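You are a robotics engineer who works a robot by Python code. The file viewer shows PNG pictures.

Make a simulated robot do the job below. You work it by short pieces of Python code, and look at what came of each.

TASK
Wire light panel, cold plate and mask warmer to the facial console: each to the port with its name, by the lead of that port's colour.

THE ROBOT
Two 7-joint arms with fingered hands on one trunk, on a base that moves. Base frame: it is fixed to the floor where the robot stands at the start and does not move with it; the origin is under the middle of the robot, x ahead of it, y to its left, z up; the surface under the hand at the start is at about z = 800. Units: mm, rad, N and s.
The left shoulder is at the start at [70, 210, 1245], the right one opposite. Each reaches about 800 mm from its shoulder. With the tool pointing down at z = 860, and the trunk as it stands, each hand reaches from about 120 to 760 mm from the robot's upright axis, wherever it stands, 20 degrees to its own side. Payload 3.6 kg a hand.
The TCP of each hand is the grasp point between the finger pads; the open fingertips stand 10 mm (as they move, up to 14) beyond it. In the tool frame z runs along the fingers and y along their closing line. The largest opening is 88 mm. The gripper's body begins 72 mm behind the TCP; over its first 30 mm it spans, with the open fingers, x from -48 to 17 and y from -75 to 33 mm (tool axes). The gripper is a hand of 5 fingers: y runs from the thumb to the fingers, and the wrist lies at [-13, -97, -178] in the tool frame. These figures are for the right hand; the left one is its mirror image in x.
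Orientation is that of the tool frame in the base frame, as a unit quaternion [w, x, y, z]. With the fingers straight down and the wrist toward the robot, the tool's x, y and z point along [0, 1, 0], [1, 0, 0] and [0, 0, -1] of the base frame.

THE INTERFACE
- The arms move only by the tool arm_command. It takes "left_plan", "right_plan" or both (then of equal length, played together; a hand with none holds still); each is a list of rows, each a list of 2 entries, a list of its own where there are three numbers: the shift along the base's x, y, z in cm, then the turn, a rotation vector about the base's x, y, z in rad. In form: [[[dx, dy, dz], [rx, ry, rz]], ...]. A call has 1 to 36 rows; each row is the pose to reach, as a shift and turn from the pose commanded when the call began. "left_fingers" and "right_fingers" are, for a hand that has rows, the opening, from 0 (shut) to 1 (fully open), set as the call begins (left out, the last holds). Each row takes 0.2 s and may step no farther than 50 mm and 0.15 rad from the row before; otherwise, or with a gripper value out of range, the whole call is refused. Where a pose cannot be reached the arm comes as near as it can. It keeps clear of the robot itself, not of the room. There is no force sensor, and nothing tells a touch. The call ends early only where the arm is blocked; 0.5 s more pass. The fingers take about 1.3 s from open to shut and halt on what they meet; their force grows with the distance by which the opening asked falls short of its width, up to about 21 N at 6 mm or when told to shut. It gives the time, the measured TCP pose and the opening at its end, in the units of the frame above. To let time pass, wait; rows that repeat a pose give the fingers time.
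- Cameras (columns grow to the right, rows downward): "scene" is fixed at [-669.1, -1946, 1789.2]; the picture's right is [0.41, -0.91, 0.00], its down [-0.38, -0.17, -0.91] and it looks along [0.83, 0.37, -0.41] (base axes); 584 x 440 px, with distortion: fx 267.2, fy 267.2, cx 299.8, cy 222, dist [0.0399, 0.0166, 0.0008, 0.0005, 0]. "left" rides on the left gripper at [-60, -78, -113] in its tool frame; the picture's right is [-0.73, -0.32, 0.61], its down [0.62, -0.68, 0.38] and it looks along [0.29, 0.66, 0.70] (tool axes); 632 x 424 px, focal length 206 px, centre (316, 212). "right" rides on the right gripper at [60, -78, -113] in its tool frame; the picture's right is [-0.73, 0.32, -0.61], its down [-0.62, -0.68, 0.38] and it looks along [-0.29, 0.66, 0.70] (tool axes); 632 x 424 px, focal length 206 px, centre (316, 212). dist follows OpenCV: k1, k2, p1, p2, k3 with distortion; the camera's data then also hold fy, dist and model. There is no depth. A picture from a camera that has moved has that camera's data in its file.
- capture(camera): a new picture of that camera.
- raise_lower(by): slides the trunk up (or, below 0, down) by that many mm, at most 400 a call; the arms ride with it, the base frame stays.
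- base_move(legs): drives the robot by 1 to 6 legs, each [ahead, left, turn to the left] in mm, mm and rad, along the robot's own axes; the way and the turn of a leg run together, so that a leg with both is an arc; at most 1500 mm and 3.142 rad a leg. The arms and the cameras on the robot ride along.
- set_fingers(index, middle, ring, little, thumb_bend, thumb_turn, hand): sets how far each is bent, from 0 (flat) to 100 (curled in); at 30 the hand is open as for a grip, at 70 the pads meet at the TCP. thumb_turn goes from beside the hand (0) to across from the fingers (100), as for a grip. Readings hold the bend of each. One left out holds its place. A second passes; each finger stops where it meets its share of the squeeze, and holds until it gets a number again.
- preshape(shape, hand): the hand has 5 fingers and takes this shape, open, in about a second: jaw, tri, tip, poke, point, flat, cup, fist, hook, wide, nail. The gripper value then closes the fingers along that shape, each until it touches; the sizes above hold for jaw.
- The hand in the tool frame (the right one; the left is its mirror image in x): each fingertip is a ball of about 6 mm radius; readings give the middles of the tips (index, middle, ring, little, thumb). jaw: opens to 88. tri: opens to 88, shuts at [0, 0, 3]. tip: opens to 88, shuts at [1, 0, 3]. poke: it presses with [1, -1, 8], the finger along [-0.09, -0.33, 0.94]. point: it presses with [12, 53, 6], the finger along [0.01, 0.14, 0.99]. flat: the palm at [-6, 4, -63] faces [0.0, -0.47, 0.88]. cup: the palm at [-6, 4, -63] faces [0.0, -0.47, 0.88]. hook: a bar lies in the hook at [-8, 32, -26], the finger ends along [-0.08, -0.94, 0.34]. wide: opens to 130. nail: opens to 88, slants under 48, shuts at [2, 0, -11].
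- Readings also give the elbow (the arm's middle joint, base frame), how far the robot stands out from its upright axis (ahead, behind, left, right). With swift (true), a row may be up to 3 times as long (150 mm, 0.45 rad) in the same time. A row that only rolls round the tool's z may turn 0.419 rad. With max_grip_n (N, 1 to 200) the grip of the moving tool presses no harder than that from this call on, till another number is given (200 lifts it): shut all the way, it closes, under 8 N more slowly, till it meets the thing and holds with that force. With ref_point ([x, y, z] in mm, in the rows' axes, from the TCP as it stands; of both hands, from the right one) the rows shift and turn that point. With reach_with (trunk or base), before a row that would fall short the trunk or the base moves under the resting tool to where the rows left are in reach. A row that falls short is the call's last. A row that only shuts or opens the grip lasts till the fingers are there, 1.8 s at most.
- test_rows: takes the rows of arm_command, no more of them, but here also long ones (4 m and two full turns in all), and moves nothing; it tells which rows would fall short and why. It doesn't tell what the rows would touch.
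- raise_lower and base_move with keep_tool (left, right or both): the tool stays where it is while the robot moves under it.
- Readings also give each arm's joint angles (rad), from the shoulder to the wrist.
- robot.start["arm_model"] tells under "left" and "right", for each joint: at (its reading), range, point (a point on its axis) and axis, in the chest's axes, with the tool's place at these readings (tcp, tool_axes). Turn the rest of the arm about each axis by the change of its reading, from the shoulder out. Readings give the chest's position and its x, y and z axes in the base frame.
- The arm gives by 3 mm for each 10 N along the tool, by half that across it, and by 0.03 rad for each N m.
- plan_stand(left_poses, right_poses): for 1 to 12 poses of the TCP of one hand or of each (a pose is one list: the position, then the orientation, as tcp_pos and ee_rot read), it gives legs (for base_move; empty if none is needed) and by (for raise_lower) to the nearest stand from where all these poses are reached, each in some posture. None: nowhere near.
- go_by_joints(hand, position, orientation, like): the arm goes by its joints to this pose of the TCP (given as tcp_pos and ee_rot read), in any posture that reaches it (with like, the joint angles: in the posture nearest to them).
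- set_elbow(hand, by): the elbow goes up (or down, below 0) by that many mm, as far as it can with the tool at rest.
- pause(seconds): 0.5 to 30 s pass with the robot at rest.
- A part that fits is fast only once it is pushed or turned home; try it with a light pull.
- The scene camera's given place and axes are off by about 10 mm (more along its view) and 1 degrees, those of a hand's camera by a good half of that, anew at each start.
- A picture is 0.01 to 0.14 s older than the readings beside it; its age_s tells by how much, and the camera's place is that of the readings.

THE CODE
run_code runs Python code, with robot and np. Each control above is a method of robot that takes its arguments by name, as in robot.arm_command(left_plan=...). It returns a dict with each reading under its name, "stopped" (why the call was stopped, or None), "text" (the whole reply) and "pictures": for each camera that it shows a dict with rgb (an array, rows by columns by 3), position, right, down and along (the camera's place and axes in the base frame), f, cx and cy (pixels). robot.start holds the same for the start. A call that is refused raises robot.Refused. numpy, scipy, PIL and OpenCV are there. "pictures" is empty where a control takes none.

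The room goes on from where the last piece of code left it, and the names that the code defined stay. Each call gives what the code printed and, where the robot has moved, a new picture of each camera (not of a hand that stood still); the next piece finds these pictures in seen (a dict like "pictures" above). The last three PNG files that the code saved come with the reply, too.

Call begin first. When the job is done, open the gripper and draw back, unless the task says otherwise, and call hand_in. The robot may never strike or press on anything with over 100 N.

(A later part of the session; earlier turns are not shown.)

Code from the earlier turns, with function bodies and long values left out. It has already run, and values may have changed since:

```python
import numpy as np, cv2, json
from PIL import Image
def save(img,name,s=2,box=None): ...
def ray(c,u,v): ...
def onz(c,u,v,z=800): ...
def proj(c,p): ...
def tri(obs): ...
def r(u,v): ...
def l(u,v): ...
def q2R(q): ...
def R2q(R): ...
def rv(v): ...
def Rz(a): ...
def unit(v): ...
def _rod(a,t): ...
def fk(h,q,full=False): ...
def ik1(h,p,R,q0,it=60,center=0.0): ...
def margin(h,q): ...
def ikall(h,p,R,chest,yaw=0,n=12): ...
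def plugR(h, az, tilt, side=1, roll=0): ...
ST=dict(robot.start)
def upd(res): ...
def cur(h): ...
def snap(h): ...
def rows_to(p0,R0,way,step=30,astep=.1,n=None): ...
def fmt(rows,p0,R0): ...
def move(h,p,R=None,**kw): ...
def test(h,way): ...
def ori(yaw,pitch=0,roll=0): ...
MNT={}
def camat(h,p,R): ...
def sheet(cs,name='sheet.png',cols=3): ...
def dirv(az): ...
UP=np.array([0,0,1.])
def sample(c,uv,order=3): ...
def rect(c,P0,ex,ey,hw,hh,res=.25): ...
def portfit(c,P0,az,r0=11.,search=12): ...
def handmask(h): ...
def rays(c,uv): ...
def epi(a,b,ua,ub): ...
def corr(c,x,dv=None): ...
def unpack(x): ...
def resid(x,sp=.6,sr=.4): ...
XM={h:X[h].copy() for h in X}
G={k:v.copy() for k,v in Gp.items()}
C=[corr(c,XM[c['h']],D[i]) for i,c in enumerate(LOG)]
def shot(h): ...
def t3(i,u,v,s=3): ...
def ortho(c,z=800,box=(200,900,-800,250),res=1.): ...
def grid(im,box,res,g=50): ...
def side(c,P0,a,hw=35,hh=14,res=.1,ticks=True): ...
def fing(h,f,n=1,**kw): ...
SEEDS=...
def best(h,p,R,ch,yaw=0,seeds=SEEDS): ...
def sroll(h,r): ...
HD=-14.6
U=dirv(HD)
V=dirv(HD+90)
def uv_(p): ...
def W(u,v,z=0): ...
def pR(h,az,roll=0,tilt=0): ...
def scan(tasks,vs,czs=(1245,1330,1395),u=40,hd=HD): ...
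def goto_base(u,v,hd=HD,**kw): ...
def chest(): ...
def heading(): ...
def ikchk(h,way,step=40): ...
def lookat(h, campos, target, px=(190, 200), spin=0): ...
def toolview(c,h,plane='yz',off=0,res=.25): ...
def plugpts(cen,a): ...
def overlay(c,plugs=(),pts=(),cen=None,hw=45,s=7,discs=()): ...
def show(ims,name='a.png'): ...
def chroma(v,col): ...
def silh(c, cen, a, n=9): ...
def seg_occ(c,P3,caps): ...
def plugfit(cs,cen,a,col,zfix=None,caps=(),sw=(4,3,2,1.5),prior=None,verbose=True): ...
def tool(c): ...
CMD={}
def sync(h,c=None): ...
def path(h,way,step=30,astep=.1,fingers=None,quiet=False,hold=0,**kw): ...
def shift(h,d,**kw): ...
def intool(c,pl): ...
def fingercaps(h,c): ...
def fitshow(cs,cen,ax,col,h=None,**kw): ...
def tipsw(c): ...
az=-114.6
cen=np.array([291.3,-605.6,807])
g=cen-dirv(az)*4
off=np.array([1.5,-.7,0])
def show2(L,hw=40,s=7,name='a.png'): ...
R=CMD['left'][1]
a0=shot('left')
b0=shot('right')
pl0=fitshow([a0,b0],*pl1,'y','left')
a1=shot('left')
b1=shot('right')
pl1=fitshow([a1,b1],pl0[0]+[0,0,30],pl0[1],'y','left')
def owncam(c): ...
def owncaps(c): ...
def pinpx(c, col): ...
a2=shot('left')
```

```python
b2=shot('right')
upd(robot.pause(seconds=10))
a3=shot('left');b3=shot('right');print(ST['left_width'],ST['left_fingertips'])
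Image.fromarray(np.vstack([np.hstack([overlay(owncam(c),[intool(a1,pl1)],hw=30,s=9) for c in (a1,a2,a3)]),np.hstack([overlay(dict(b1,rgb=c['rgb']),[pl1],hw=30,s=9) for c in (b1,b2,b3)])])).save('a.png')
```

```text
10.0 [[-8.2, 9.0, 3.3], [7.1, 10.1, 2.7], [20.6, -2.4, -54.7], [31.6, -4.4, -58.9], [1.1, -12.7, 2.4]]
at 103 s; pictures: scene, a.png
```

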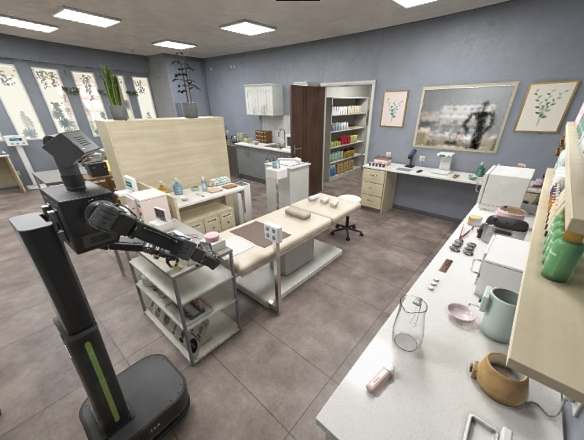

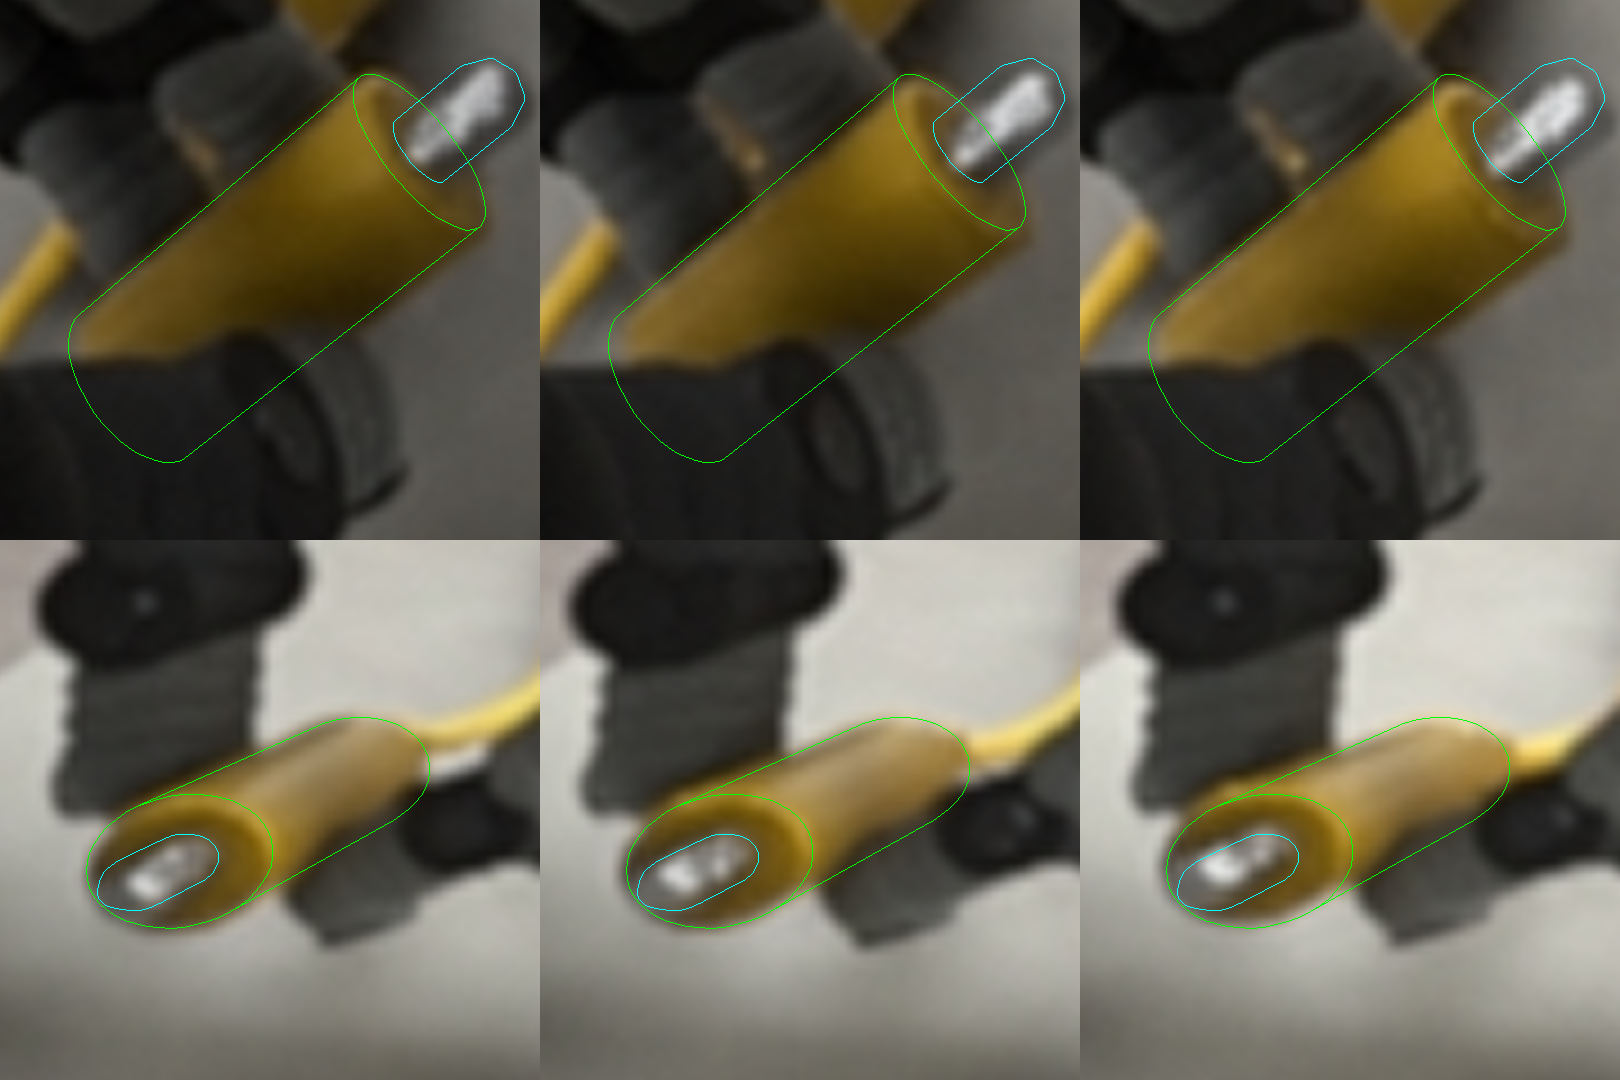

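```python
pr=W(400,-850,1040);Rr=ori(HD+25,25,0)
print(ikchk('right',[(pr,Rr)]))
move('right',pr,Rr,step=45,astep=.14)
way=[(W(455,-490,900),pR('left',-105,5)),(W(475,-440,935),pR('left',-65,20))]
print(ikchk('left',way))
path('left',way,step=25,astep=.12)
goto_base(30,-380)
a=shot('left');b=shot('right');print(uv_(cur('left')[0]),ST['left_width'])
```

```text
(np.float64(0.0), np.float64(0.14), array([-0.57,  0.7 , -0.1 ,  2.37,  0.32, -0.55,  0.22]))
right at [ 175.  -923.2 1040.1] err [2.18 0.18 0.1 ] ang 0.36 w 13.1 q [-0.57  0.59 -0.05  2.37  0.44 -0.6   0.02]
(np.float64(0.0), np.float64(0.11), array([ 0.83,  0.85, -1.42,  1.76,  0.7 , -1.31,  1.73]))
left at [ 350.  -546.9  936. ] err [ 1.25 -1.38  1.  ] ang 0.31 w 10.1 q [ 0.58  0.8  -1.09  1.77  0.58 -1.41  1.58]
base [  30.44 -379.89] -14.3 out [501.0, 267.0, 489.0, 452.0]
[ 478.9  -152.09  935.6 ] 8.6
at 111 s; pictures: scene, right, left
```

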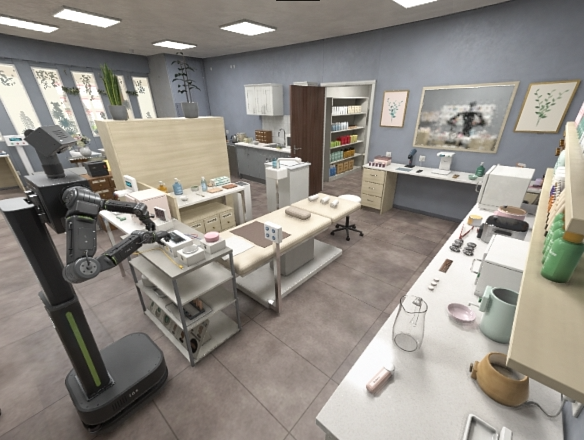

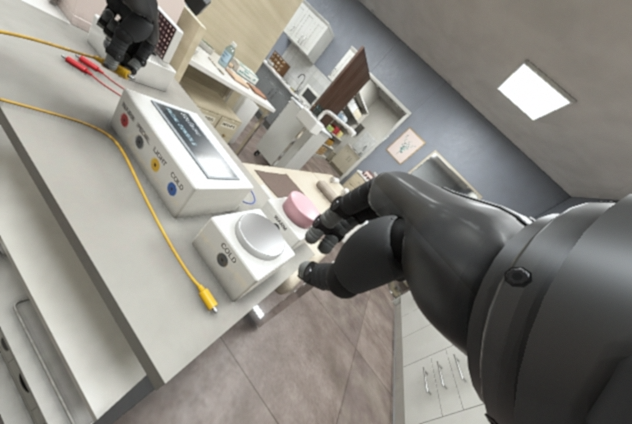

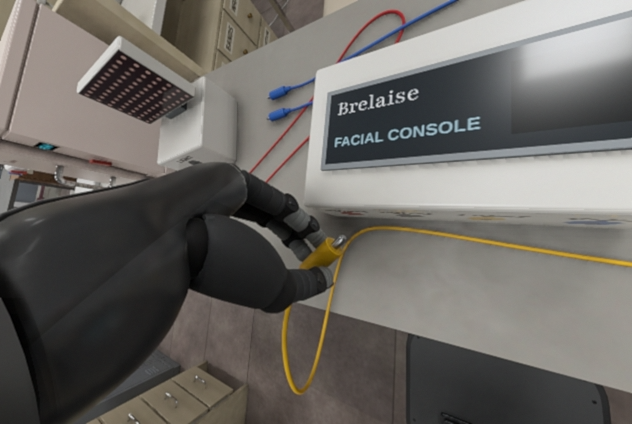

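```python
goto_base(30,-110)
a=shot('left');print(uv_(cur('left')[0]),ST['left_width'])
d=dirv(-6)
way=[(G['light']-d*95+[0,0,45],pR('left',-30,32))]
print(ikchk('left',way));test('left',way)
```

```text
base [  32.55 -118.21] -14.4 out [501.0, 267.0, 488.0, 453.0]
[478.82 105.3  936.1 ] 6.2
(np.float64(0.0), np.float64(0.32), array([ 0.91,  0.76, -1.53,  1.3 ,  1.1 , -1.09,  1.97]))
every row is in reach
left fingertips at the last pose, as now bent (base frame): [[548.0, 10.0, 880.0], [536.0, 18.0, 879.0], [531.0, 39.0, 930.0], [523.0, 45.0, 935.0], [534.0, 1.0, 889.0]]
at 114 s; pictures: scene, right, left
```

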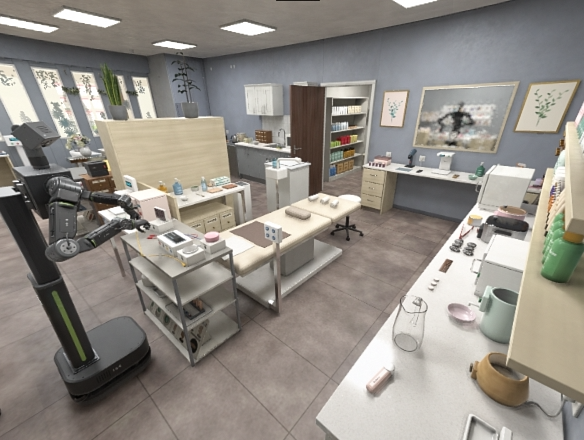

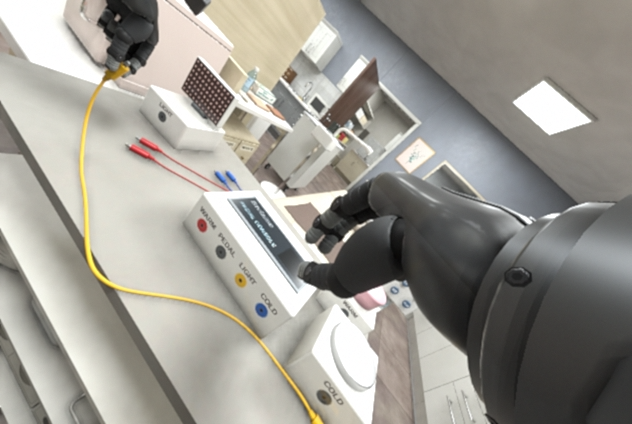

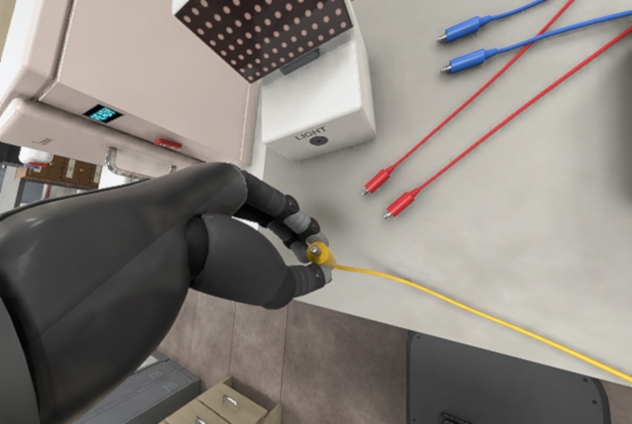

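```python
for az in (-6,-30,-50,-70):
  for roll in (0,10):
    row=[]
    for v in (-110,-200,-300):
        b=best('left',W(520,150,811),pR('left',az,roll),W(30,v,1383),HD,seeds=SEEDS[2:]);row.append('%.2f'%b[0][0] if b else '--')
    print(az,roll,row)
print(ST['chest position'])
```

```text
-6 0 ['0.15', '0.24', '0.42']
-6 10 ['0.26', '0.34', '0.47']
-30 0 ['0.24', '0.35', '0.49']
-30 10 ['0.35', '0.46', '0.62']
-50 0 ['0.32', '0.41', '0.59']
-50 10 ['0.43', '0.45', '0.67']
-70 0 ['0.46', '0.58', '0.85']
-70 10 ['0.46', '0.64', '0.85']
[2.3, -123.4, 1385.8]
at 114 s; pictures: none, as the robot has not moved
```

```python
def armpts(h,q,ch,yaw):
    p,R,pts,_=fk(h,q,True);Rc=Rz(yaw);f=lambda x:Rc@x+ch
    return np.array([f(pts[1]),f(pts[3]),f(pts[5]),f(p+R@[0,-20,-70]),f(p)]),f(p+R@MNT[h][0])
def obs_pose(h,port,az,ang,el,dist,spin,px=(170,200)):
    dv=dirv(az+180+ang)*np.cos(np.radians(el))+UP*np.sin(np.radians(el))
    return lookat(h,port+dv*dist,port,px=px,spin=spin)
for v in (-130,-200):
  for cz in (1340,1385):
    ch=W(65,v,cz);row=[]
    for p,R in ((W(530,160,811),pR('left',-25,0)),(G['light']-dirv(-6)*19,pR('left',-6,12))):
        b=best('left',p,R,ch,HD,seeds=SEEDS[2:]);row.append('%.2f'%b[0][0] if b else '--')
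    print(v,cz,row)
    for ang,el,dist,spin in ((45,20,260,0),(45,20,260,-30),(60,20,250,-30),(45,25,260,-60)):
        p,R=obs_pose('right',G['light'],-6,ang,el,dist,spin)
        b=best('right',p,R,ch,HD,seeds=SEEDS+[[.8,.36,-1.67,.78,.4,1.07,.7]])
        print('    ',ang,el,dist,spin,uv_(p),uv_(p+R@[-13,-97,-178]),(round(b[0][0],2),b[0][1]) if b else '--')
```

```text
-130 1340 ['0.15', '0.21']
     45 20 260 0 [596.11  -7.23 858.12] [ 456.05 -135.65  929.91] (np.float64(0.35), array([ 0.33, -0.05, -0.81,  0.93,  1.1 ,  0.13, -0.29]))
     45 20 260 -30 [609.88   2.71 902.54] [ 468.48 -132.69  956.7 ] (np.float64(0.51), array([ 0.63,  0.1 , -1.4 ,  1.02, -1.53, -0.43,  2.41]))
     60 20 250 -30 [654.09  16.02 899.12] [ 552.55 -151.36  953.28] (np.float64(0.16), array([ 0.86, -0.23, -1.92,  0.19, -2.24, -0.68, -2.58]))
     45 25 260 -60 [608.87  33.58 952.94] [ 476.68 -109.56 1010.37] (np.float64(0.52), array([ 0.68,  0.11, -1.37,  1.18, -1.29, -0.29,  1.64]))
-130 1385 ['0.22', '0.27']
     45 20 260 0 [596.11  -7.23 858.12] [ 456.05 -135.65  929.91] (np.float64(0.28), array([ 0.54, -0.12, -1.27,  0.49,  1.08,  0.45,  0.2 ]))
     45 20 260 -30 [609.88   2.71 902.54] [ 468.48 -132.69  956.7 ] (np.float64(0.36), array([ 0.56, -0.04, -1.29,  0.69,  1.04,  0.46, -0.27]))
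     60 20 250 -30 [654.09  16.02 899.12] [ 552.55 -151.36  953.28] --
     45 25 260 -60 [608.87  33.58 952.94] [ 476.68 -109.56 1010.37] (np.float64(0.44), array([ 0.73,  0.04, -1.56,  0.95, -1.62, -0.42,  2.12]))
-200 1340 ['0.21', '0.25']
     45 20 260 0 [596.11  -7.23 858.12] [ 456.05 -135.65  929.91] (np.float64(0.15), array([ 0.49, -0.26, -0.97,  0.58,  1.1 ,  0.3 , -0.17]))
     45 20 260 -30 [609.88   2.71 902.54] [ 468.48 -132.69  956.7 ] (np.float64(0.25), array([ 0.68, -0.15, -1.48,  0.72, -1.55, -0.48,  2.51]))
     60 20 250 -30 [654.09  16.02 899.12] [ 552.55 -151.36  953.28] --
     45 25 260 -60 [608.87  33.58 952.94] [ 476.68 -109.56 1010.37] (np.float64(0.28), array([ 0.73, -0.12, -1.42,  0.91, -1.39, -0.33,  1.77]))
-200 1385 ['0.31', '0.33']
     45 20 260 0 [596.11  -7.23 858.12] [ 456.05 -135.65  929.91] --
     45 20 260 -30 [609.88   2.71 902.54] [ 468.48 -132.69  956.7 ] --
     60 20 250 -30 [654.09  16.02 899.12] [ 552.55 -151.36  953.28] --
     45 25 260 -60 [608.87  33.58 952.94] [ 476.68 -109.56 1010.37] (np.float64(0.14), array([ 0.76, -0.26, -1.63,  0.57, -1.73, -0.45,  2.33]))
at 114 s; pictures: none, as the robot has not moved
```

```python
goto_base(62,-145)
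CMD.clear()
move('left',W(470,165,860),pR('left',-35,8),step=20)
p,R=obs_pose('right',G['light'],-6,42,20,270,-30)
way=[(p+[0,0,90]-U*60,R),(p,R)];print(ikchk('right',way));test('right',way)
```

```text
base [  60.89 -146.89] -14.4 out [500.0, 267.0, 489.0, 451.0]
left at [494.1  39.4 859.9] err [-2.31 -1.8  -0.1 ] ang 0.38 w 5.6 q [ 0.52  0.86 -1.27  1.64  0.39 -1.39  2.21]
(np.float64(0.0), np.float64(0.2), array([ 0.3 , -0.2 , -0.59,  0.78, -0.04,  0.31,  0.12]))
every row is in reach
right fingertips at the last pose, as now bent (base frame): [[583.0, -143.0, 912.0], [587.0, -157.0, 912.0], [547.0, -188.0, 932.0], [547.0, -200.0, 935.0], [566.0, -156.0, 894.0]]
at 118 s; pictures: scene, right, left
```

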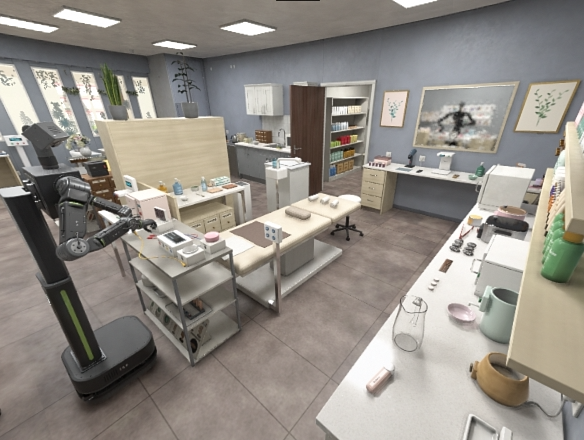

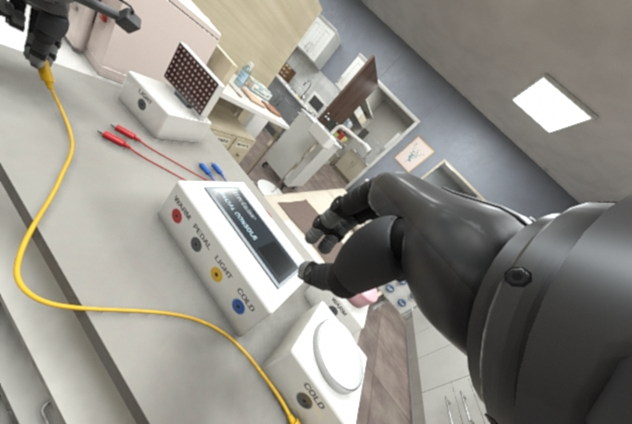

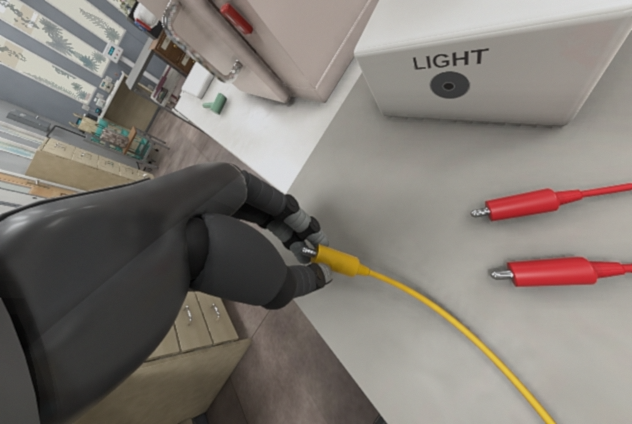

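```python
path('left',[(W(468,172,835),pR('left',-35,3)),(W(462,185,813),pR('left',-35,0))],step=10,hold=1)
a=shot('left');print(ST['left_width'])
fing('left',.3)
a2=shot('left')
move('left',W(462,185,870),pR('left',-35,8),step=15)
sheet([a,a2],cols=2)
```

```text
left at [491.4  61.2 813.7] err [-2.31 -1.37  0.7 ] ang 0.32 w 5.6 q [ 0.48  0.76 -1.35  1.45  0.22 -1.35  2.31]
5.6
left at [494.6  61.6 869.8] err [ 0.89 -0.97 -0.2 ] ang 0.29 w 24.7 q [ 0.53  0.92 -1.29  1.68  0.41 -1.37  2.21]
at 122 s; pictures: scene, left, sheet.png
```

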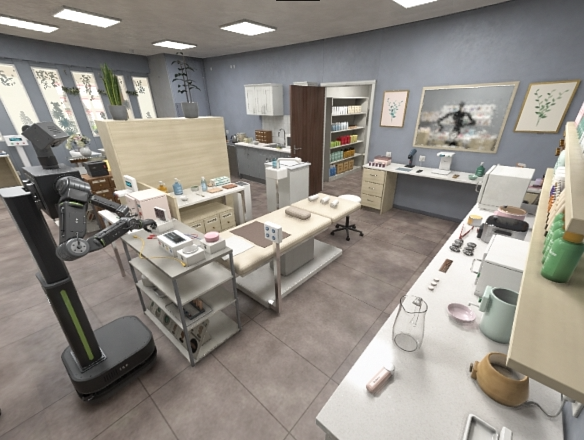

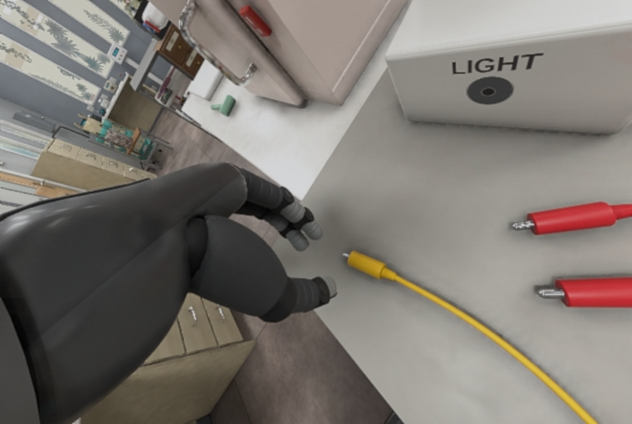

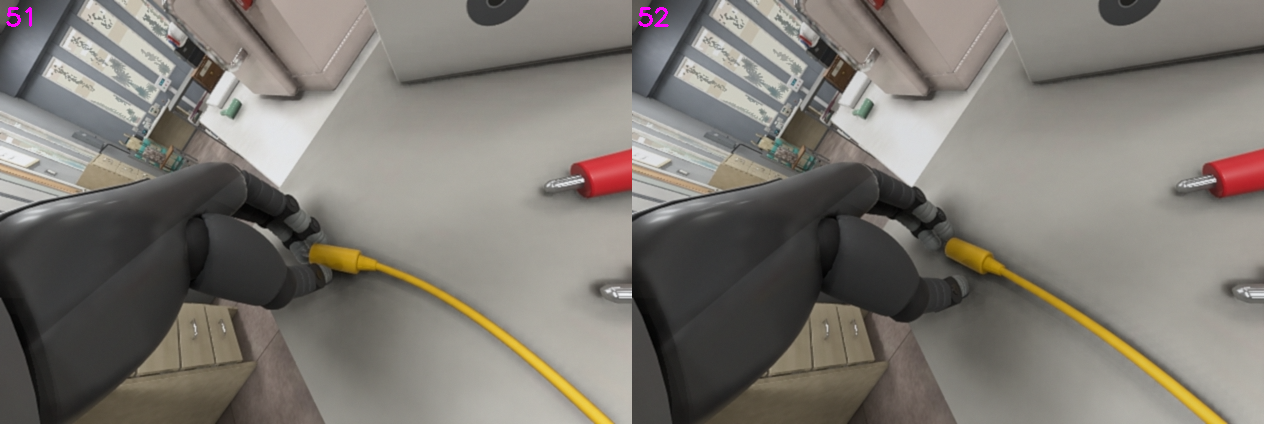

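```python
move('left',W(500,200,950),pR('left',-95,0),step=40,astep=.14)
pl=cur('left')[0];Rl=cur('left')[1]
p,R=lookat('right',pl-Rl[:,0]*235+UP*10,pl+UP*10,spin=-45,px=(150,200))
print(uv_(p),uv_(p+R@[-13,-97,-178]),ikchk('right',[(p,R)]))
p,R=lookat('right',pl-Rl[:,0]*215-U*60+UP*15,pl+UP*10,spin=-30,px=(130,200))
print(uv_(p),uv_(p+R@[-13,-97,-178]),ikchk('right',[(p,R)]))
b=shot('right')
box=(150,900,-750,250)
Image.fromarray(grid(ortho(b,803,box,.8),box,.8)).save('a.png')
```

```text
left at [533.9  67.2 948.4] err [-0.37 -0.31 -1.6 ] ang 0.25 w 24.7 q [ 0.65  1.24 -1.38  1.89  0.26 -0.78  1.44]
[ 608.09   94.43 1000.67] [ 605.54 -106.05  968.1 ] (np.float64(95.4), np.float64(0.29), array([ 0.86, -0.11, -1.58,  0.55,  0.3 ,  1.05,  0.57]))
[589.61  84.01 982.27] [ 515.56 -103.69  958.88] (np.float64(34.3), np.float64(0.03), array([ 0.74, -0.37, -1.51,  0.06,  0.51,  1.08,  0.57]))
at 124 s; pictures: scene, left, a.png
```

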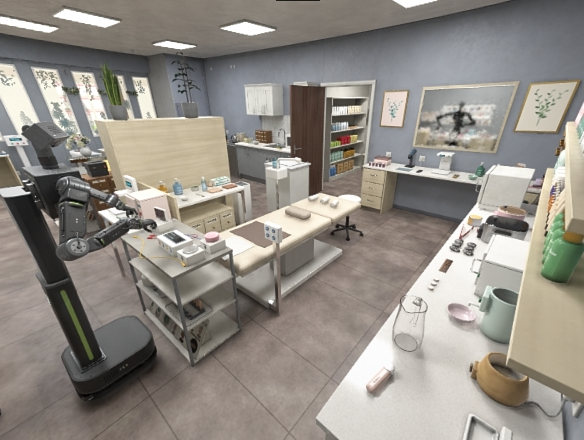

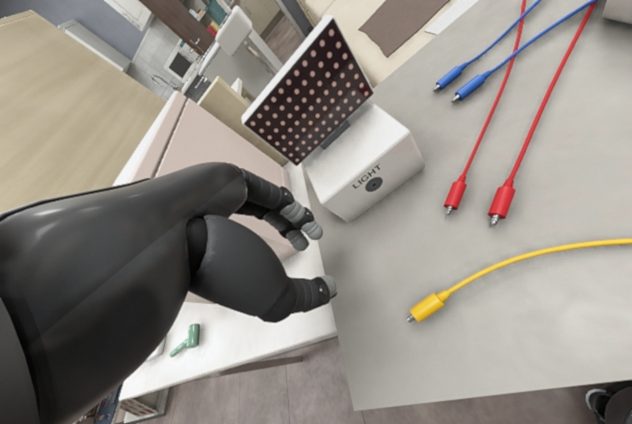

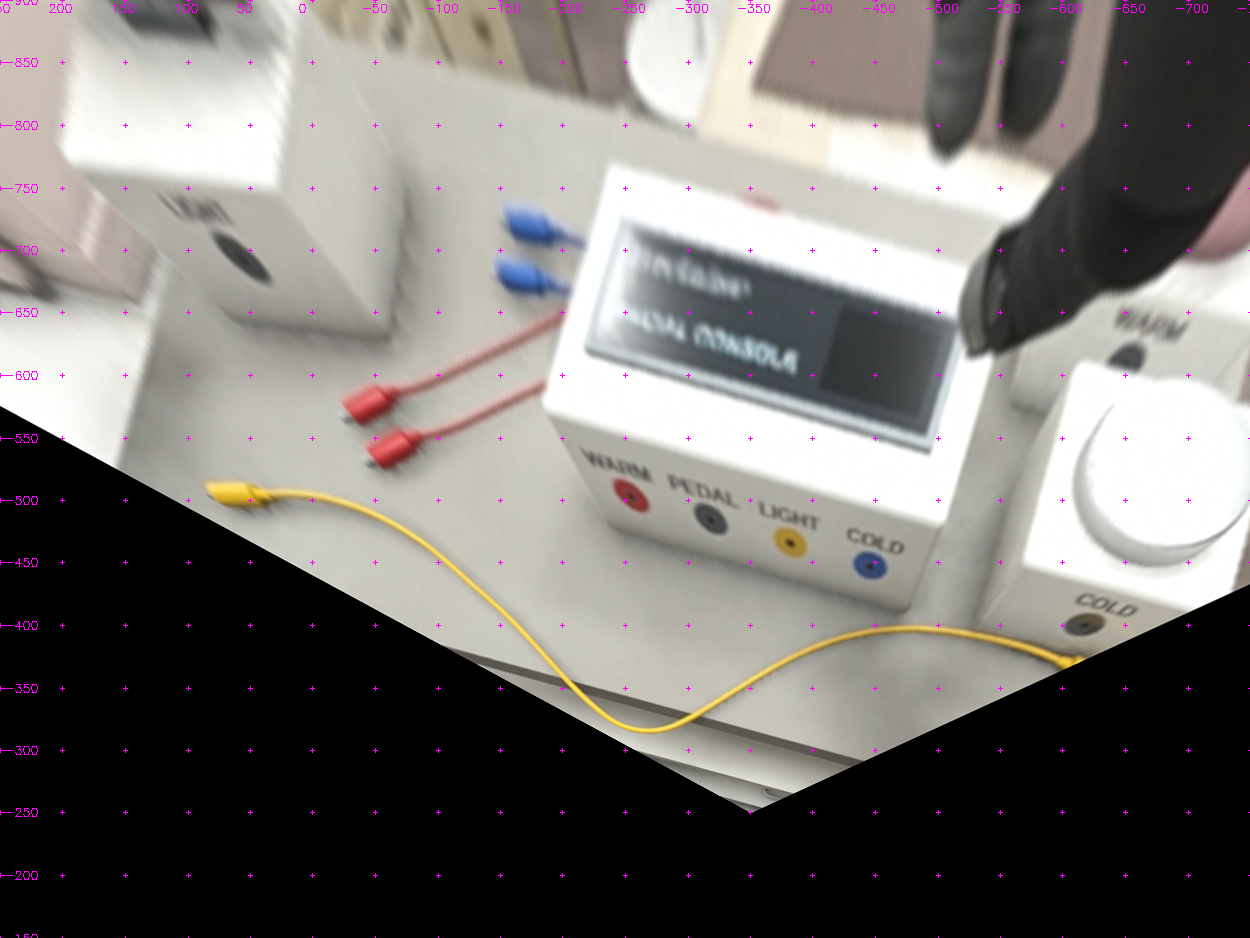

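```python
move('left',W(440,70,990),pR('left',-105,0),step=40,astep=.14)
pl=cur('left')[0];Rl=cur('left')[1]
p,R=lookat('right',pl-Rl[:,0]*225-U*10+UP*15,pl+UP*10,spin=-40,px=(130,200))
print(uv_(p),uv_(p+R@[-13,-97,-178]),ikchk('right',[(p,R)]))
move('right',p,R,step=40,astep=.14)
ims=[]
for shp in ('tri','tip','nail'):
    upd(robot.preshape(shape=shp,hand='left'))
    row=[]
    for f in (.28,.12):
        fing('left',f);b=shot('right');print(shp,f,ST['left_width'],ST['left_bend'],np.array(ST['left_fingertips']).ravel())
        row.append(toolview(b,'left',off=-5)[160:,160:640])
    ims.append(np.vstack(row))
show(ims)
```

```text
left at [440.6 -45.  991.3] err [-2.84 -1.83  1.3 ] ang 0.37 w 24.7 q [ 0.68  1.15 -1.46  2.29  0.14 -1.15  1.46]
[ 528.39  -54.12 1042.6 ] [ 471.16 -246.29 1010.07] (np.float64(0.0), np.float64(0.63), array([ 0.62,  0.39, -1.38,  1.26,  0.43,  0.78,  0.32]))
right at [ 498.8 -186.6 1042.6] err [ 1.11 -1.04 -0.  ] ang 0.07 w 13.1 q [ 0.65  0.4  -1.42  1.28  0.48  0.78  0.28]
tri 0.28 24.4 [59.0, 59.0, 95.0, 96.0, 59.0, 100.0] [ -6.2  19.    3.3   7.1  17.6   3.6  20.4  -6.5 -46.4  31.3  -6.5 -51.7  -0.3 -18.9   2.9]
tri 0.12 11.1 [64.0, 65.0, 95.0, 96.0, 65.0, 100.0] [ -7.5  12.2   4.1   6.6  11.4   3.1  20.4  -6.5 -46.4  31.3  -6.5 -51.7   0.3 -11.9   2.2]
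tip 0.28 23.8 [59.0, 93.0, 95.0, 96.0, 60.0, 100.0] [  0.5  18.1   2.9   6.8  -2.6 -40.   20.6  -6.5 -45.8  30.5  -7.1 -52.2  -0.2 -18.8   2.4]
tip 0.12 9.4 [64.0, 93.0, 95.0, 96.0, 66.0, 100.0] [ -1.4  11.4   3.6   6.8  -2.6 -40.   20.6  -6.5 -45.8  31.1  -7.2 -52.6   0.3 -12.4   1.9]
nail 0.28 24.4 [70.0, 93.0, 95.0, 96.0, 50.0, 100.0] [ -1.8  18.9 -10.1   7.7  -2.8 -40.2  20.6  -6.5 -45.8  31.1  -7.2 -52.6  -0.7 -18.6 -11.1]
nail 0.12 9.3 [73.0, 93.0, 95.0, 96.0, 50.0, 100.0] [ -2.3  11.4 -10.5   7.4  -3.4 -40.1  20.6  -6.5 -45.8  31.3  -6.7 -51.2  -2.3 -12.7 -12.5]
at 142 s; pictures: scene, right, left, a.png
```

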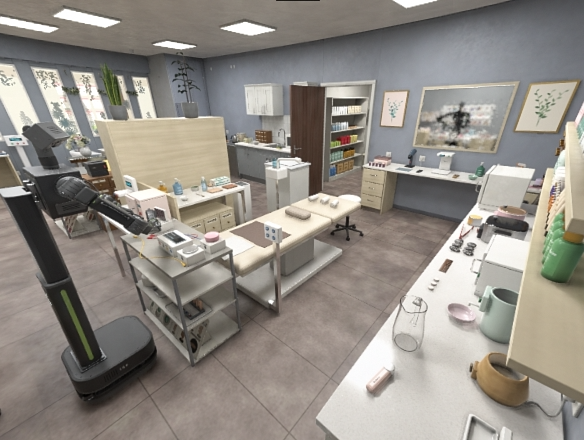

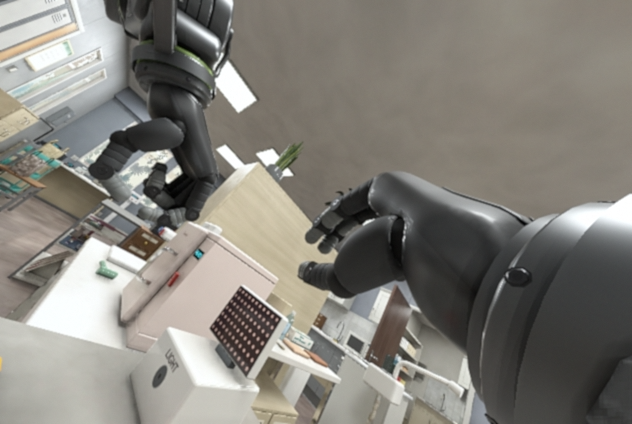

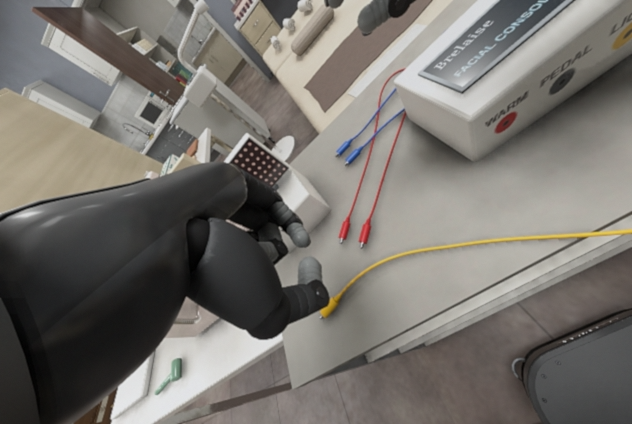

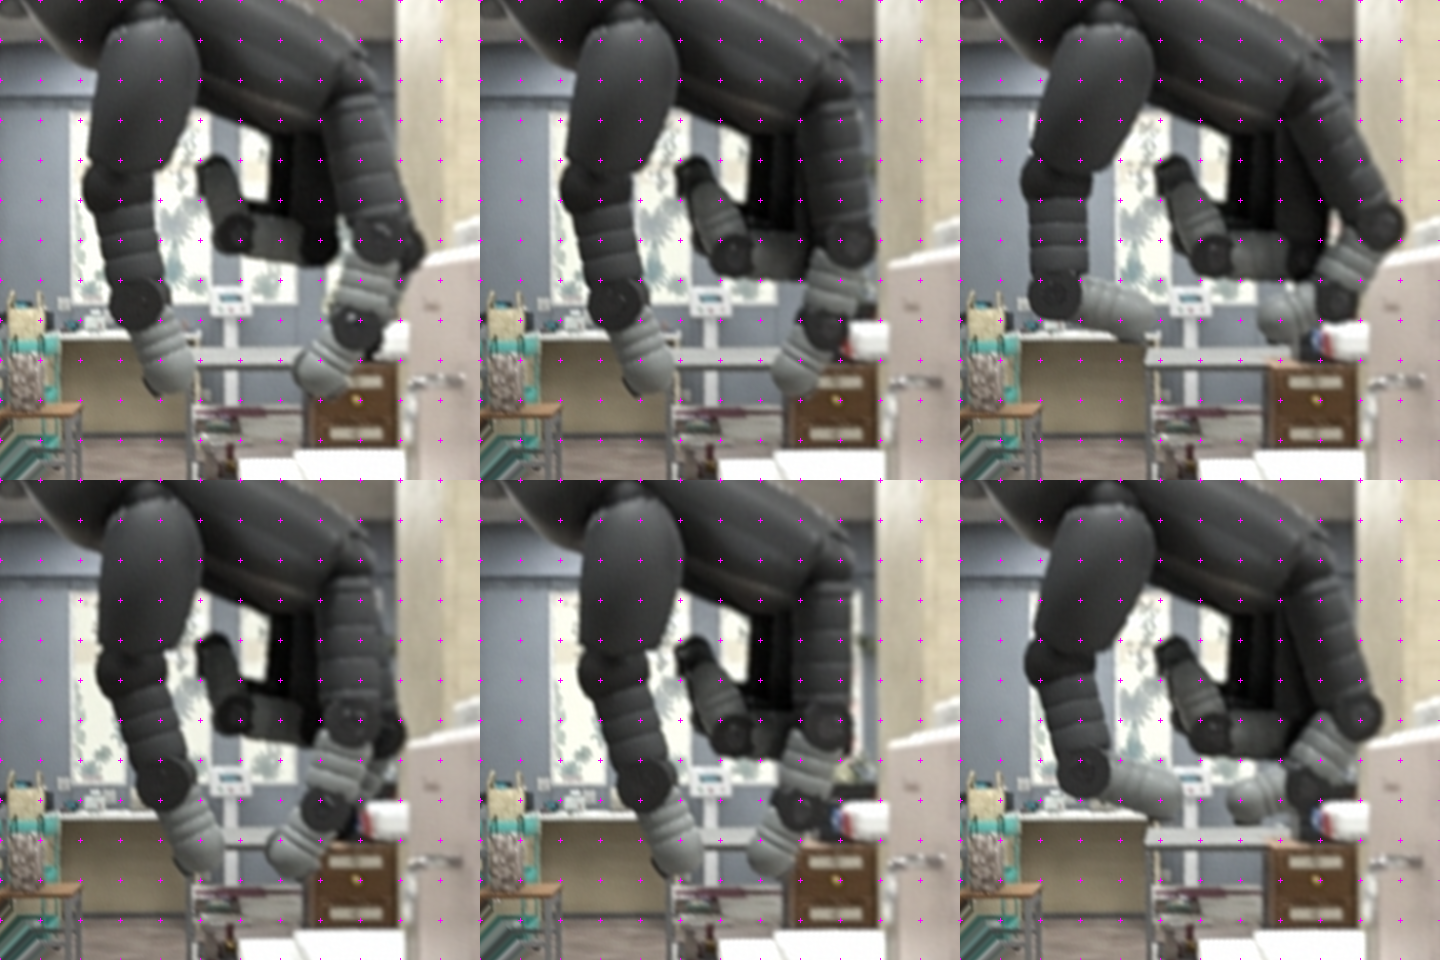

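```python
upd(robot.preshape(shape='tri',hand='left'));fing('left',.15)
move('left',W(380,200,1020),pR('left',-50,10),step=40,astep=.14)
a=shot('left')
move('left',W(330,330,1020),pR('left',-15,5),step=40,astep=.14)
a2=shot('left')
def ortho_uv(c,z,box,res):
    us=np.arange(box[1],box[0],-res);vs=np.arange(box[3],box[2],-res)
    Vv,Uu=np.meshgrid(vs,us);pts=Uu[...,None]*U+Vv[...,None]*V+UP*z
    uv=proj(c,pts);ok=((pts-c['position'])@c['along']>10)
    im=cv2.remap(c['rgb'],uv[...,0].astype(np.float32),uv[...,1].astype(np.float32),cv2.INTER_CUBIC);im[~ok]=0
    return im
box=(-900,1100,-500,1900)
show([grid(ortho_uv(c,0,box,3),box,3,200) for c in (a,a2)]);sheet([a,a2],cols=2)
```

```text
left at [ 418.4   96.7 1021. ] err [ 0.26 -1.06  1.  ] ang 0.46 w 14.1 q [ 0.58  1.46 -1.28  2.38  0.53 -1.4   2.09]
left at [ 401.6  232.8 1020.5] err [-0.93 -3.36  0.5 ] ang 0.07 w 14.1 q [ 0.52  1.7  -1.3   2.24  0.68 -1.32  2.49]
at 149 s; pictures: scene, left, a.png, sheet.png
```

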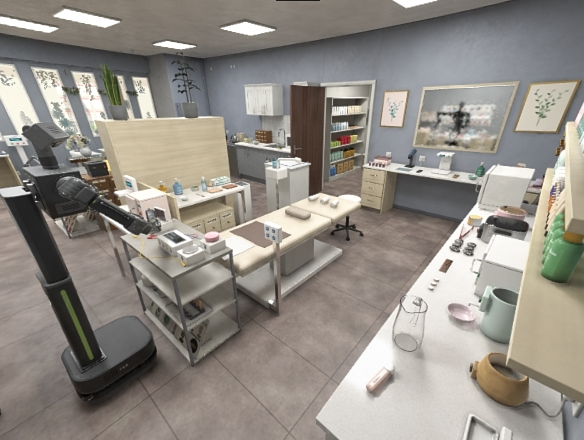

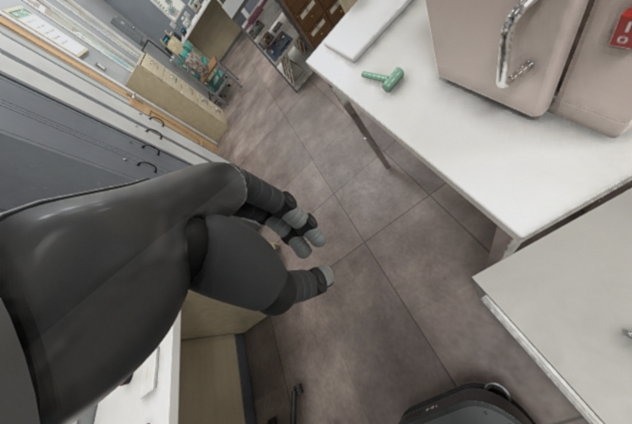

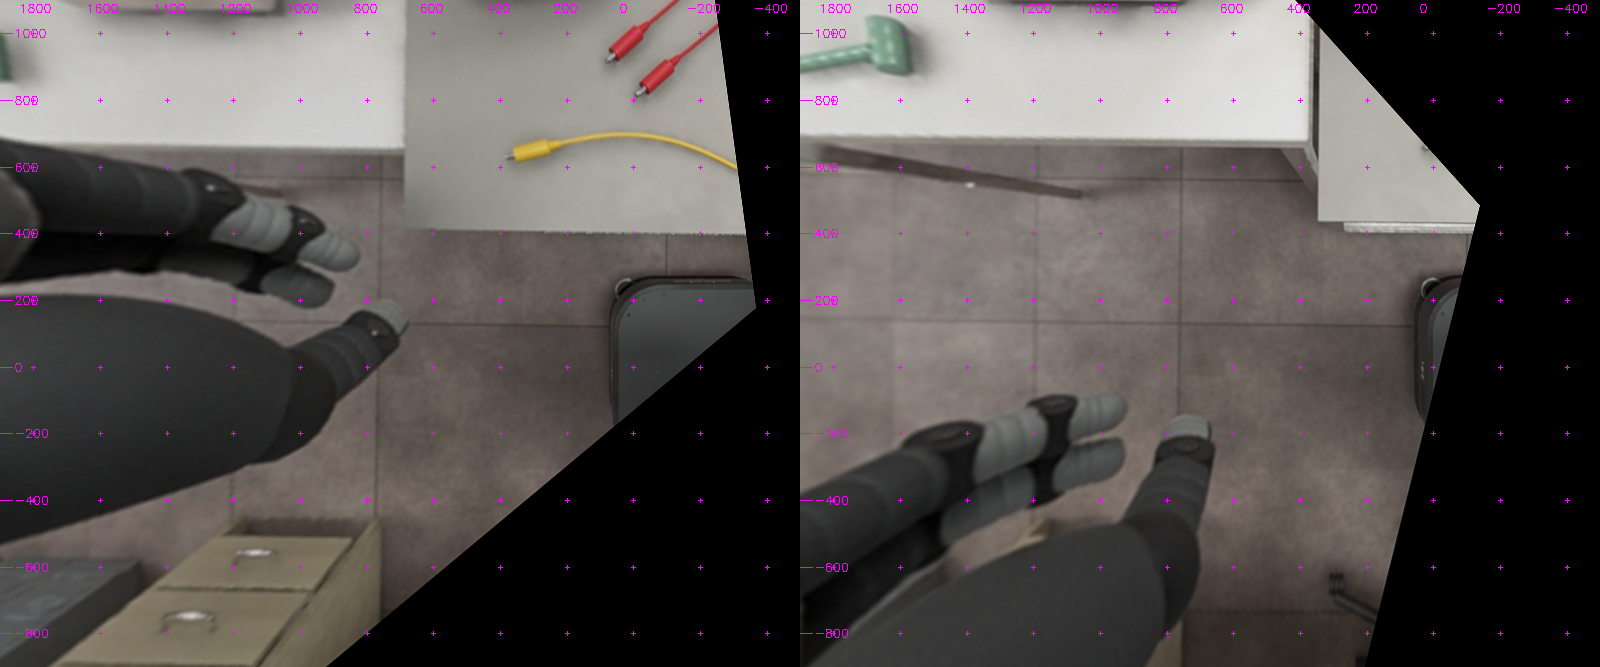

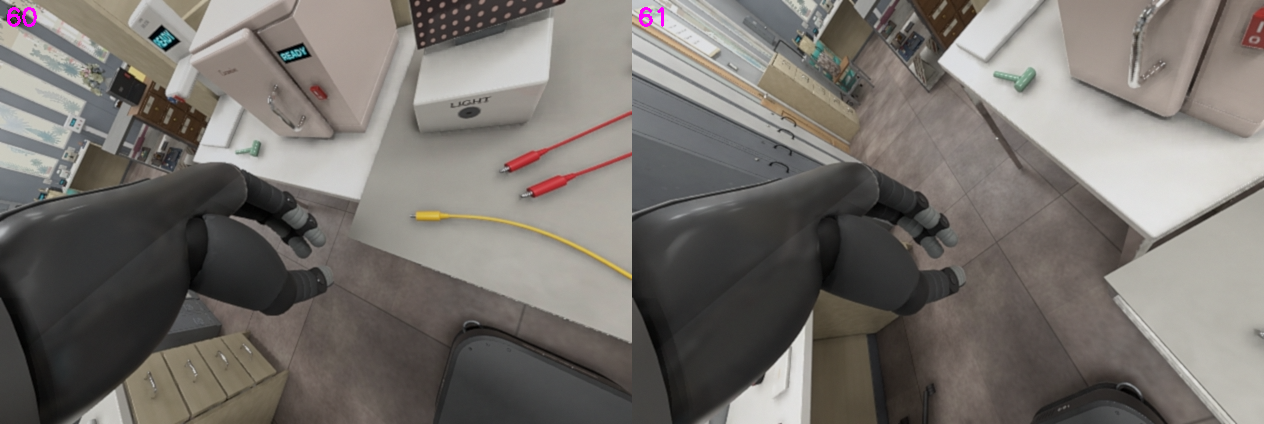

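```python
print('cab corner',uv_(tri([(C[60],365,130),(C[61],620,136)])[0]))
print('door corner',uv_(tri([(C[60],331,137),(C[61],542,116)])[0]),uv_(tri([(C[60],262,125),(C[61],440,77)])[0]))
print('switch',uv_(tri([(C[60],319,92),(C[61],622,28)])[0]))
print('table corner',uv_(tri([(C[60],353,240),(C[61],474,276)])[0]))
print('light top corners',uv_(tri([(C[60],413,99),(C[15],389,157)])[0]))
py=plugfit([C[60],C[53]],onz(C[60],427,216,807.5),dirv(85),'y',sw=(5,4,3,2,1.5));print(uv_(py[0]))
for v in (250,330,420):
  for cz in (1385,):
    ch=W(62,v,cz);row=[]
    for p,R in ((py[0]+UP*2,pR('right',88,0)),(W(540,160,841),pR('right',20,8)),(G['light']-dirv(-6)*19,pR('right',-6,12))):
        b=best('right',p,R,ch,HD);row.append(('%.2f'%b[0][0],b[0][1]) if b else '--')
    print(v,cz,row)
    for ang,el,dist,spin in ((-35,20,280,30),(-35,25,280,60),(-45,25,280,60)):
        p,R=obs_pose('left',G['light'],-6,ang,el,dist,spin)
        b=best('left',p,R,ch,HD,seeds=SEEDS+[[.8,.36,-1.67,.78,.4,1.07,.7]])
        print('    ',ang,el,dist,spin,uv_(p),uv_(p+R@[13,-97,-178]),(round(b[0][0],2),b[0][1]) if b else '--')
```

```text
cab corner [625.25 338.12 783.52]
door corner [599.71 403.73 801.7 ] [538.97 473.62 916.32]
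switch [630.43 387.29 894.1 ]
table corner [405.94 292.1  767.18]
light top corners [614.25 214.01 874.34]
plug [502.37  51.12 805.94] az 91.8 el 4.1 n 43 rms 0.22 bias -0.23
[473.26 176.1  805.94]
250 1385 [('0.64', array([ 0.1 ,  0.34, -0.84,  1.47, -0.15, -0.78,  0.79])), ('0.23', array([ 1.1 ,  0.15, -2.14,  1.15, -2.26,  1.19, -0.69])), ('0.22', array([ 1.01, -0.04, -1.95,  0.57, -2.01,  1.19, -0.79]))]
     -35 20 280 30 [521.55 306.6  909.38] [333.89 362.39 963.54] (np.float64(0.75), array([ 0.03,  0.38, -0.92,  1.49, -1.56, -0.66,  2.06]))
     -35 25 280 60 [535.36 278.38 961.39] [ 352.36  345.27 1018.82] (np.float64(0.75), array([ 0.  ,  0.35, -0.82,  1.67, -1.34, -0.45,  1.22]))
     -45 25 280 60 [557.12 290.05 961.39] [ 388.52  387.71 1018.82] (np.float64(0.89), array([ 0.3 ,  0.56, -1.13,  1.62, -1.35, -0.47,  1.56]))
330 1385 [('0.74', array([ 0.08,  0.54, -0.82,  1.52, -0.01, -0.67,  0.77])), ('0.27', array([ 1.1 ,  0.37, -2.11,  1.29, -2.37,  1.14, -0.73])), ('0.26', array([ 1.06,  0.2 , -1.98,  0.81, -2.03,  1.15, -0.77]))]
     -35 20 280 30 [521.55 306.6  909.38] [333.89 362.39 963.54] (np.float64(0.61), array([ 0.15,  0.22, -1.1 ,  1.36, -1.47, -0.81,  1.98]))
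     -35 25 280 60 [535.36 278.38 961.39] [ 352.36  345.27 1018.82] (np.float64(0.65), array([ 0.25,  0.25, -1.17,  1.53, -1.23, -0.74,  1.25]))
     -45 25 280 60 [557.12 290.05 961.39] [ 388.52  387.71 1018.82] (np.float64(0.78), array([ 0.45,  0.39, -1.34,  1.52, -1.19, -0.63,  1.44]))
420 1385 [('0.93', array([ 0.26,  0.82, -1.11,  1.5 ,  0.03, -0.49,  1.06])), ('0.35', array([ 1.05,  0.6 , -2.  ,  1.34, -2.48,  1.07, -0.86])), ('0.33', array([ 1.05,  0.41, -1.93,  0.89, -2.08,  1.08, -0.86]))]
     -35 20 280 30 [521.55 306.6  909.38] [333.89 362.39 963.54] (np.float64(0.38), array([ 0.24, -0.03, -1.21,  1.1 , -1.45, -0.91,  1.99]))
     -35 25 280 60 [535.36 278.38 961.39] [ 352.36  345.27 1018.82] (np.float64(0.4), array([ 0.34, -0.  , -1.28,  1.27, -1.23, -0.84,  1.28]))
     -45 25 280 60 [557.12 290.05 961.39] [ 388.52  387.71 1018.82] (np.float64(0.52), array([ 0.47,  0.12, -1.36,  1.3 , -1.17, -0.67,  1.38]))
at 149 s; pictures: none, as the robot has not moved
```

```python
def tuck(h):
    x,y,th=ST['robot x, y, heading'];s=1 if h=='left' else -1
    p=np.array([x,y,0])+Rz(heading())@[330,200*s,0]+UP*(ST['chest position'][2]-360)
    return move(h,p,ori(heading(),20,0),step=45,astep=.14)
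tuck('left');tuck('right')
goto_base(60,380);CMD.clear()
fing('right',.28)
az=91.8;g=py[0]-dirv(az)*3
move('right',g+[0,0,50],pR('right',az),step=30,astep=.14,hold=1)
p,R=obs_pose('left',G['light'],-6,-35,20,290,30)
print(ikchk('left',[(p,R)]),uv_(p))
```

```text
!! time_s: 152.0
left_tcp_pos: [396.3, 127.7, 1022.9]
left_ee_rot: [0.057, 0.415, 0.908, 0.015]
left_width: 14.1
left_shape: tri
left_bend: [64.0, 64.0, 95.0, 96.0, 63.0, 100.0]
left_fingertips: [[-6.8, 12.4, 2.9], [7.2, 12.2, 3.3], [20.6, -6.5, -45.8], [30.7, -6.8, -52.4], [-0.1, -12.5, 1.4]]
left_joi
left at [ 396.3  127.7 1022.9] err [  4.95 173.9   -2.1 ] ang 56.67 w 14.1 q [-1.17  2.16 -0.03  2.48  0.17 -1.42  2.98]
right at [ 288.7 -433.8 1024.7] err [-2.91 -0.23 -2.7 ] ang 0.23 w 13.1 q [-0.75  0.08 -0.01  2.48 -0.04 -0.74  0.1 ]
base [ 64.36 380.92] -14.3 out [363.0, 267.0, 549.0, 280.0]
right at [503.3  48.2 852.6] err [ 0.84  0.08 -3.34] ang 0.4 w 23.1 q [-0.18  0.4  -0.26  1.71  0.31 -0.78  0.02]
(np.float64(377.8), np.float64(0.03), array([-1.12,  2.54,  0.3 ,  2.48, -0.48, -1.38,  2.54])) [513.14 310.78 912.8 ]
at 161 s; pictures: scene, right, left
```

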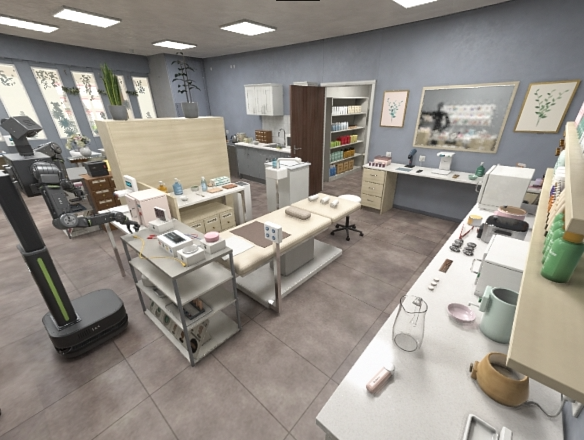

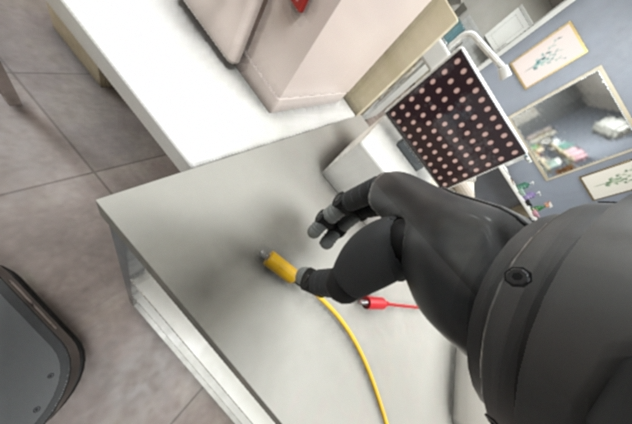

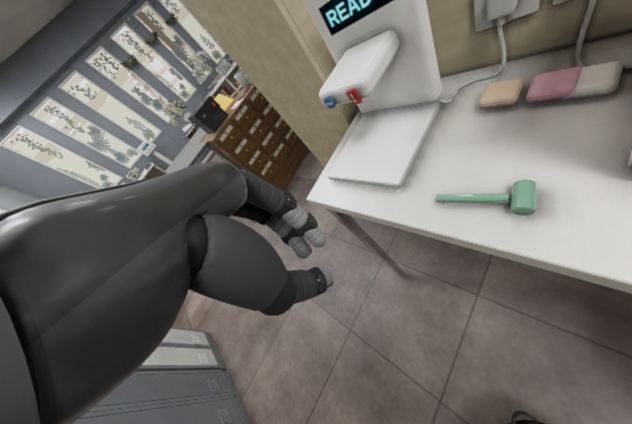

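```python
def jplan(h,p,R,like):
    Rc=Rz(heading());q1,e=ik1(h,Rc.T@(np.array(p)-chest()),Rc.T@R,like,center=.25);q0=np.array(ST[h+'_joint angles'])
    print('target q',q1,'err',round(e,1),'margin',round(margin(h,q1),2))
    tr=[]
    for s in np.linspace(0,1,7):
        pts,cam=armpts(h,q0+(q1-q0)*s,chest(),heading());tr.append(np.r_[uv_(pts[-1]),uv_(pts[1]),uv_(cam)])
    print(np.round(np.array(tr)))
    return q1
def jgo(h,p,R,like):
    res=upd(robot.go_by_joints(hand=h,position=[float(x) for x in p],orientation=R2q(R),like=[float(x) for x in like]))
    CMD[h]=(np.array(p,float),R);print(h,uv_(cur(h)[0]),'err',cur(h)[0]-p,np.array(ST[h+'_joint angles']))
pt=W(390,620,1010);Rt=ori(HD,20,0)
q1=jplan('left',pt,Rt,[-.5,.4,-.2,2.3,0,-.8,.3])
```

```text
target q [-0.76  0.41 -0.03  2.42 -0.16 -0.69  0.52] err 0.0 margin 0.09
[[ 352.  752. 1024.  299.  851. 1426.  344.  653. 1136.]
 [ 331.  743. 1007.  224.  889. 1400.  324.  652. 1125.]
 [ 321.  723.  994.  148.  903. 1360.  304.  642. 1118.]
 [ 323.  697.  986.   77.  890. 1311.  286.  626. 1113.]
 [ 336.  668.  986.   19.  853. 1257.  274.  606. 1107.]
 [ 360.  641.  993.  -22.  793. 1204.  270.  583. 1098.]
 [ 390.  620. 1010.  -41.  717. 1161.  278.  560. 1090.]]
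at 161 s; pictures: none, as the robot has not moved
```

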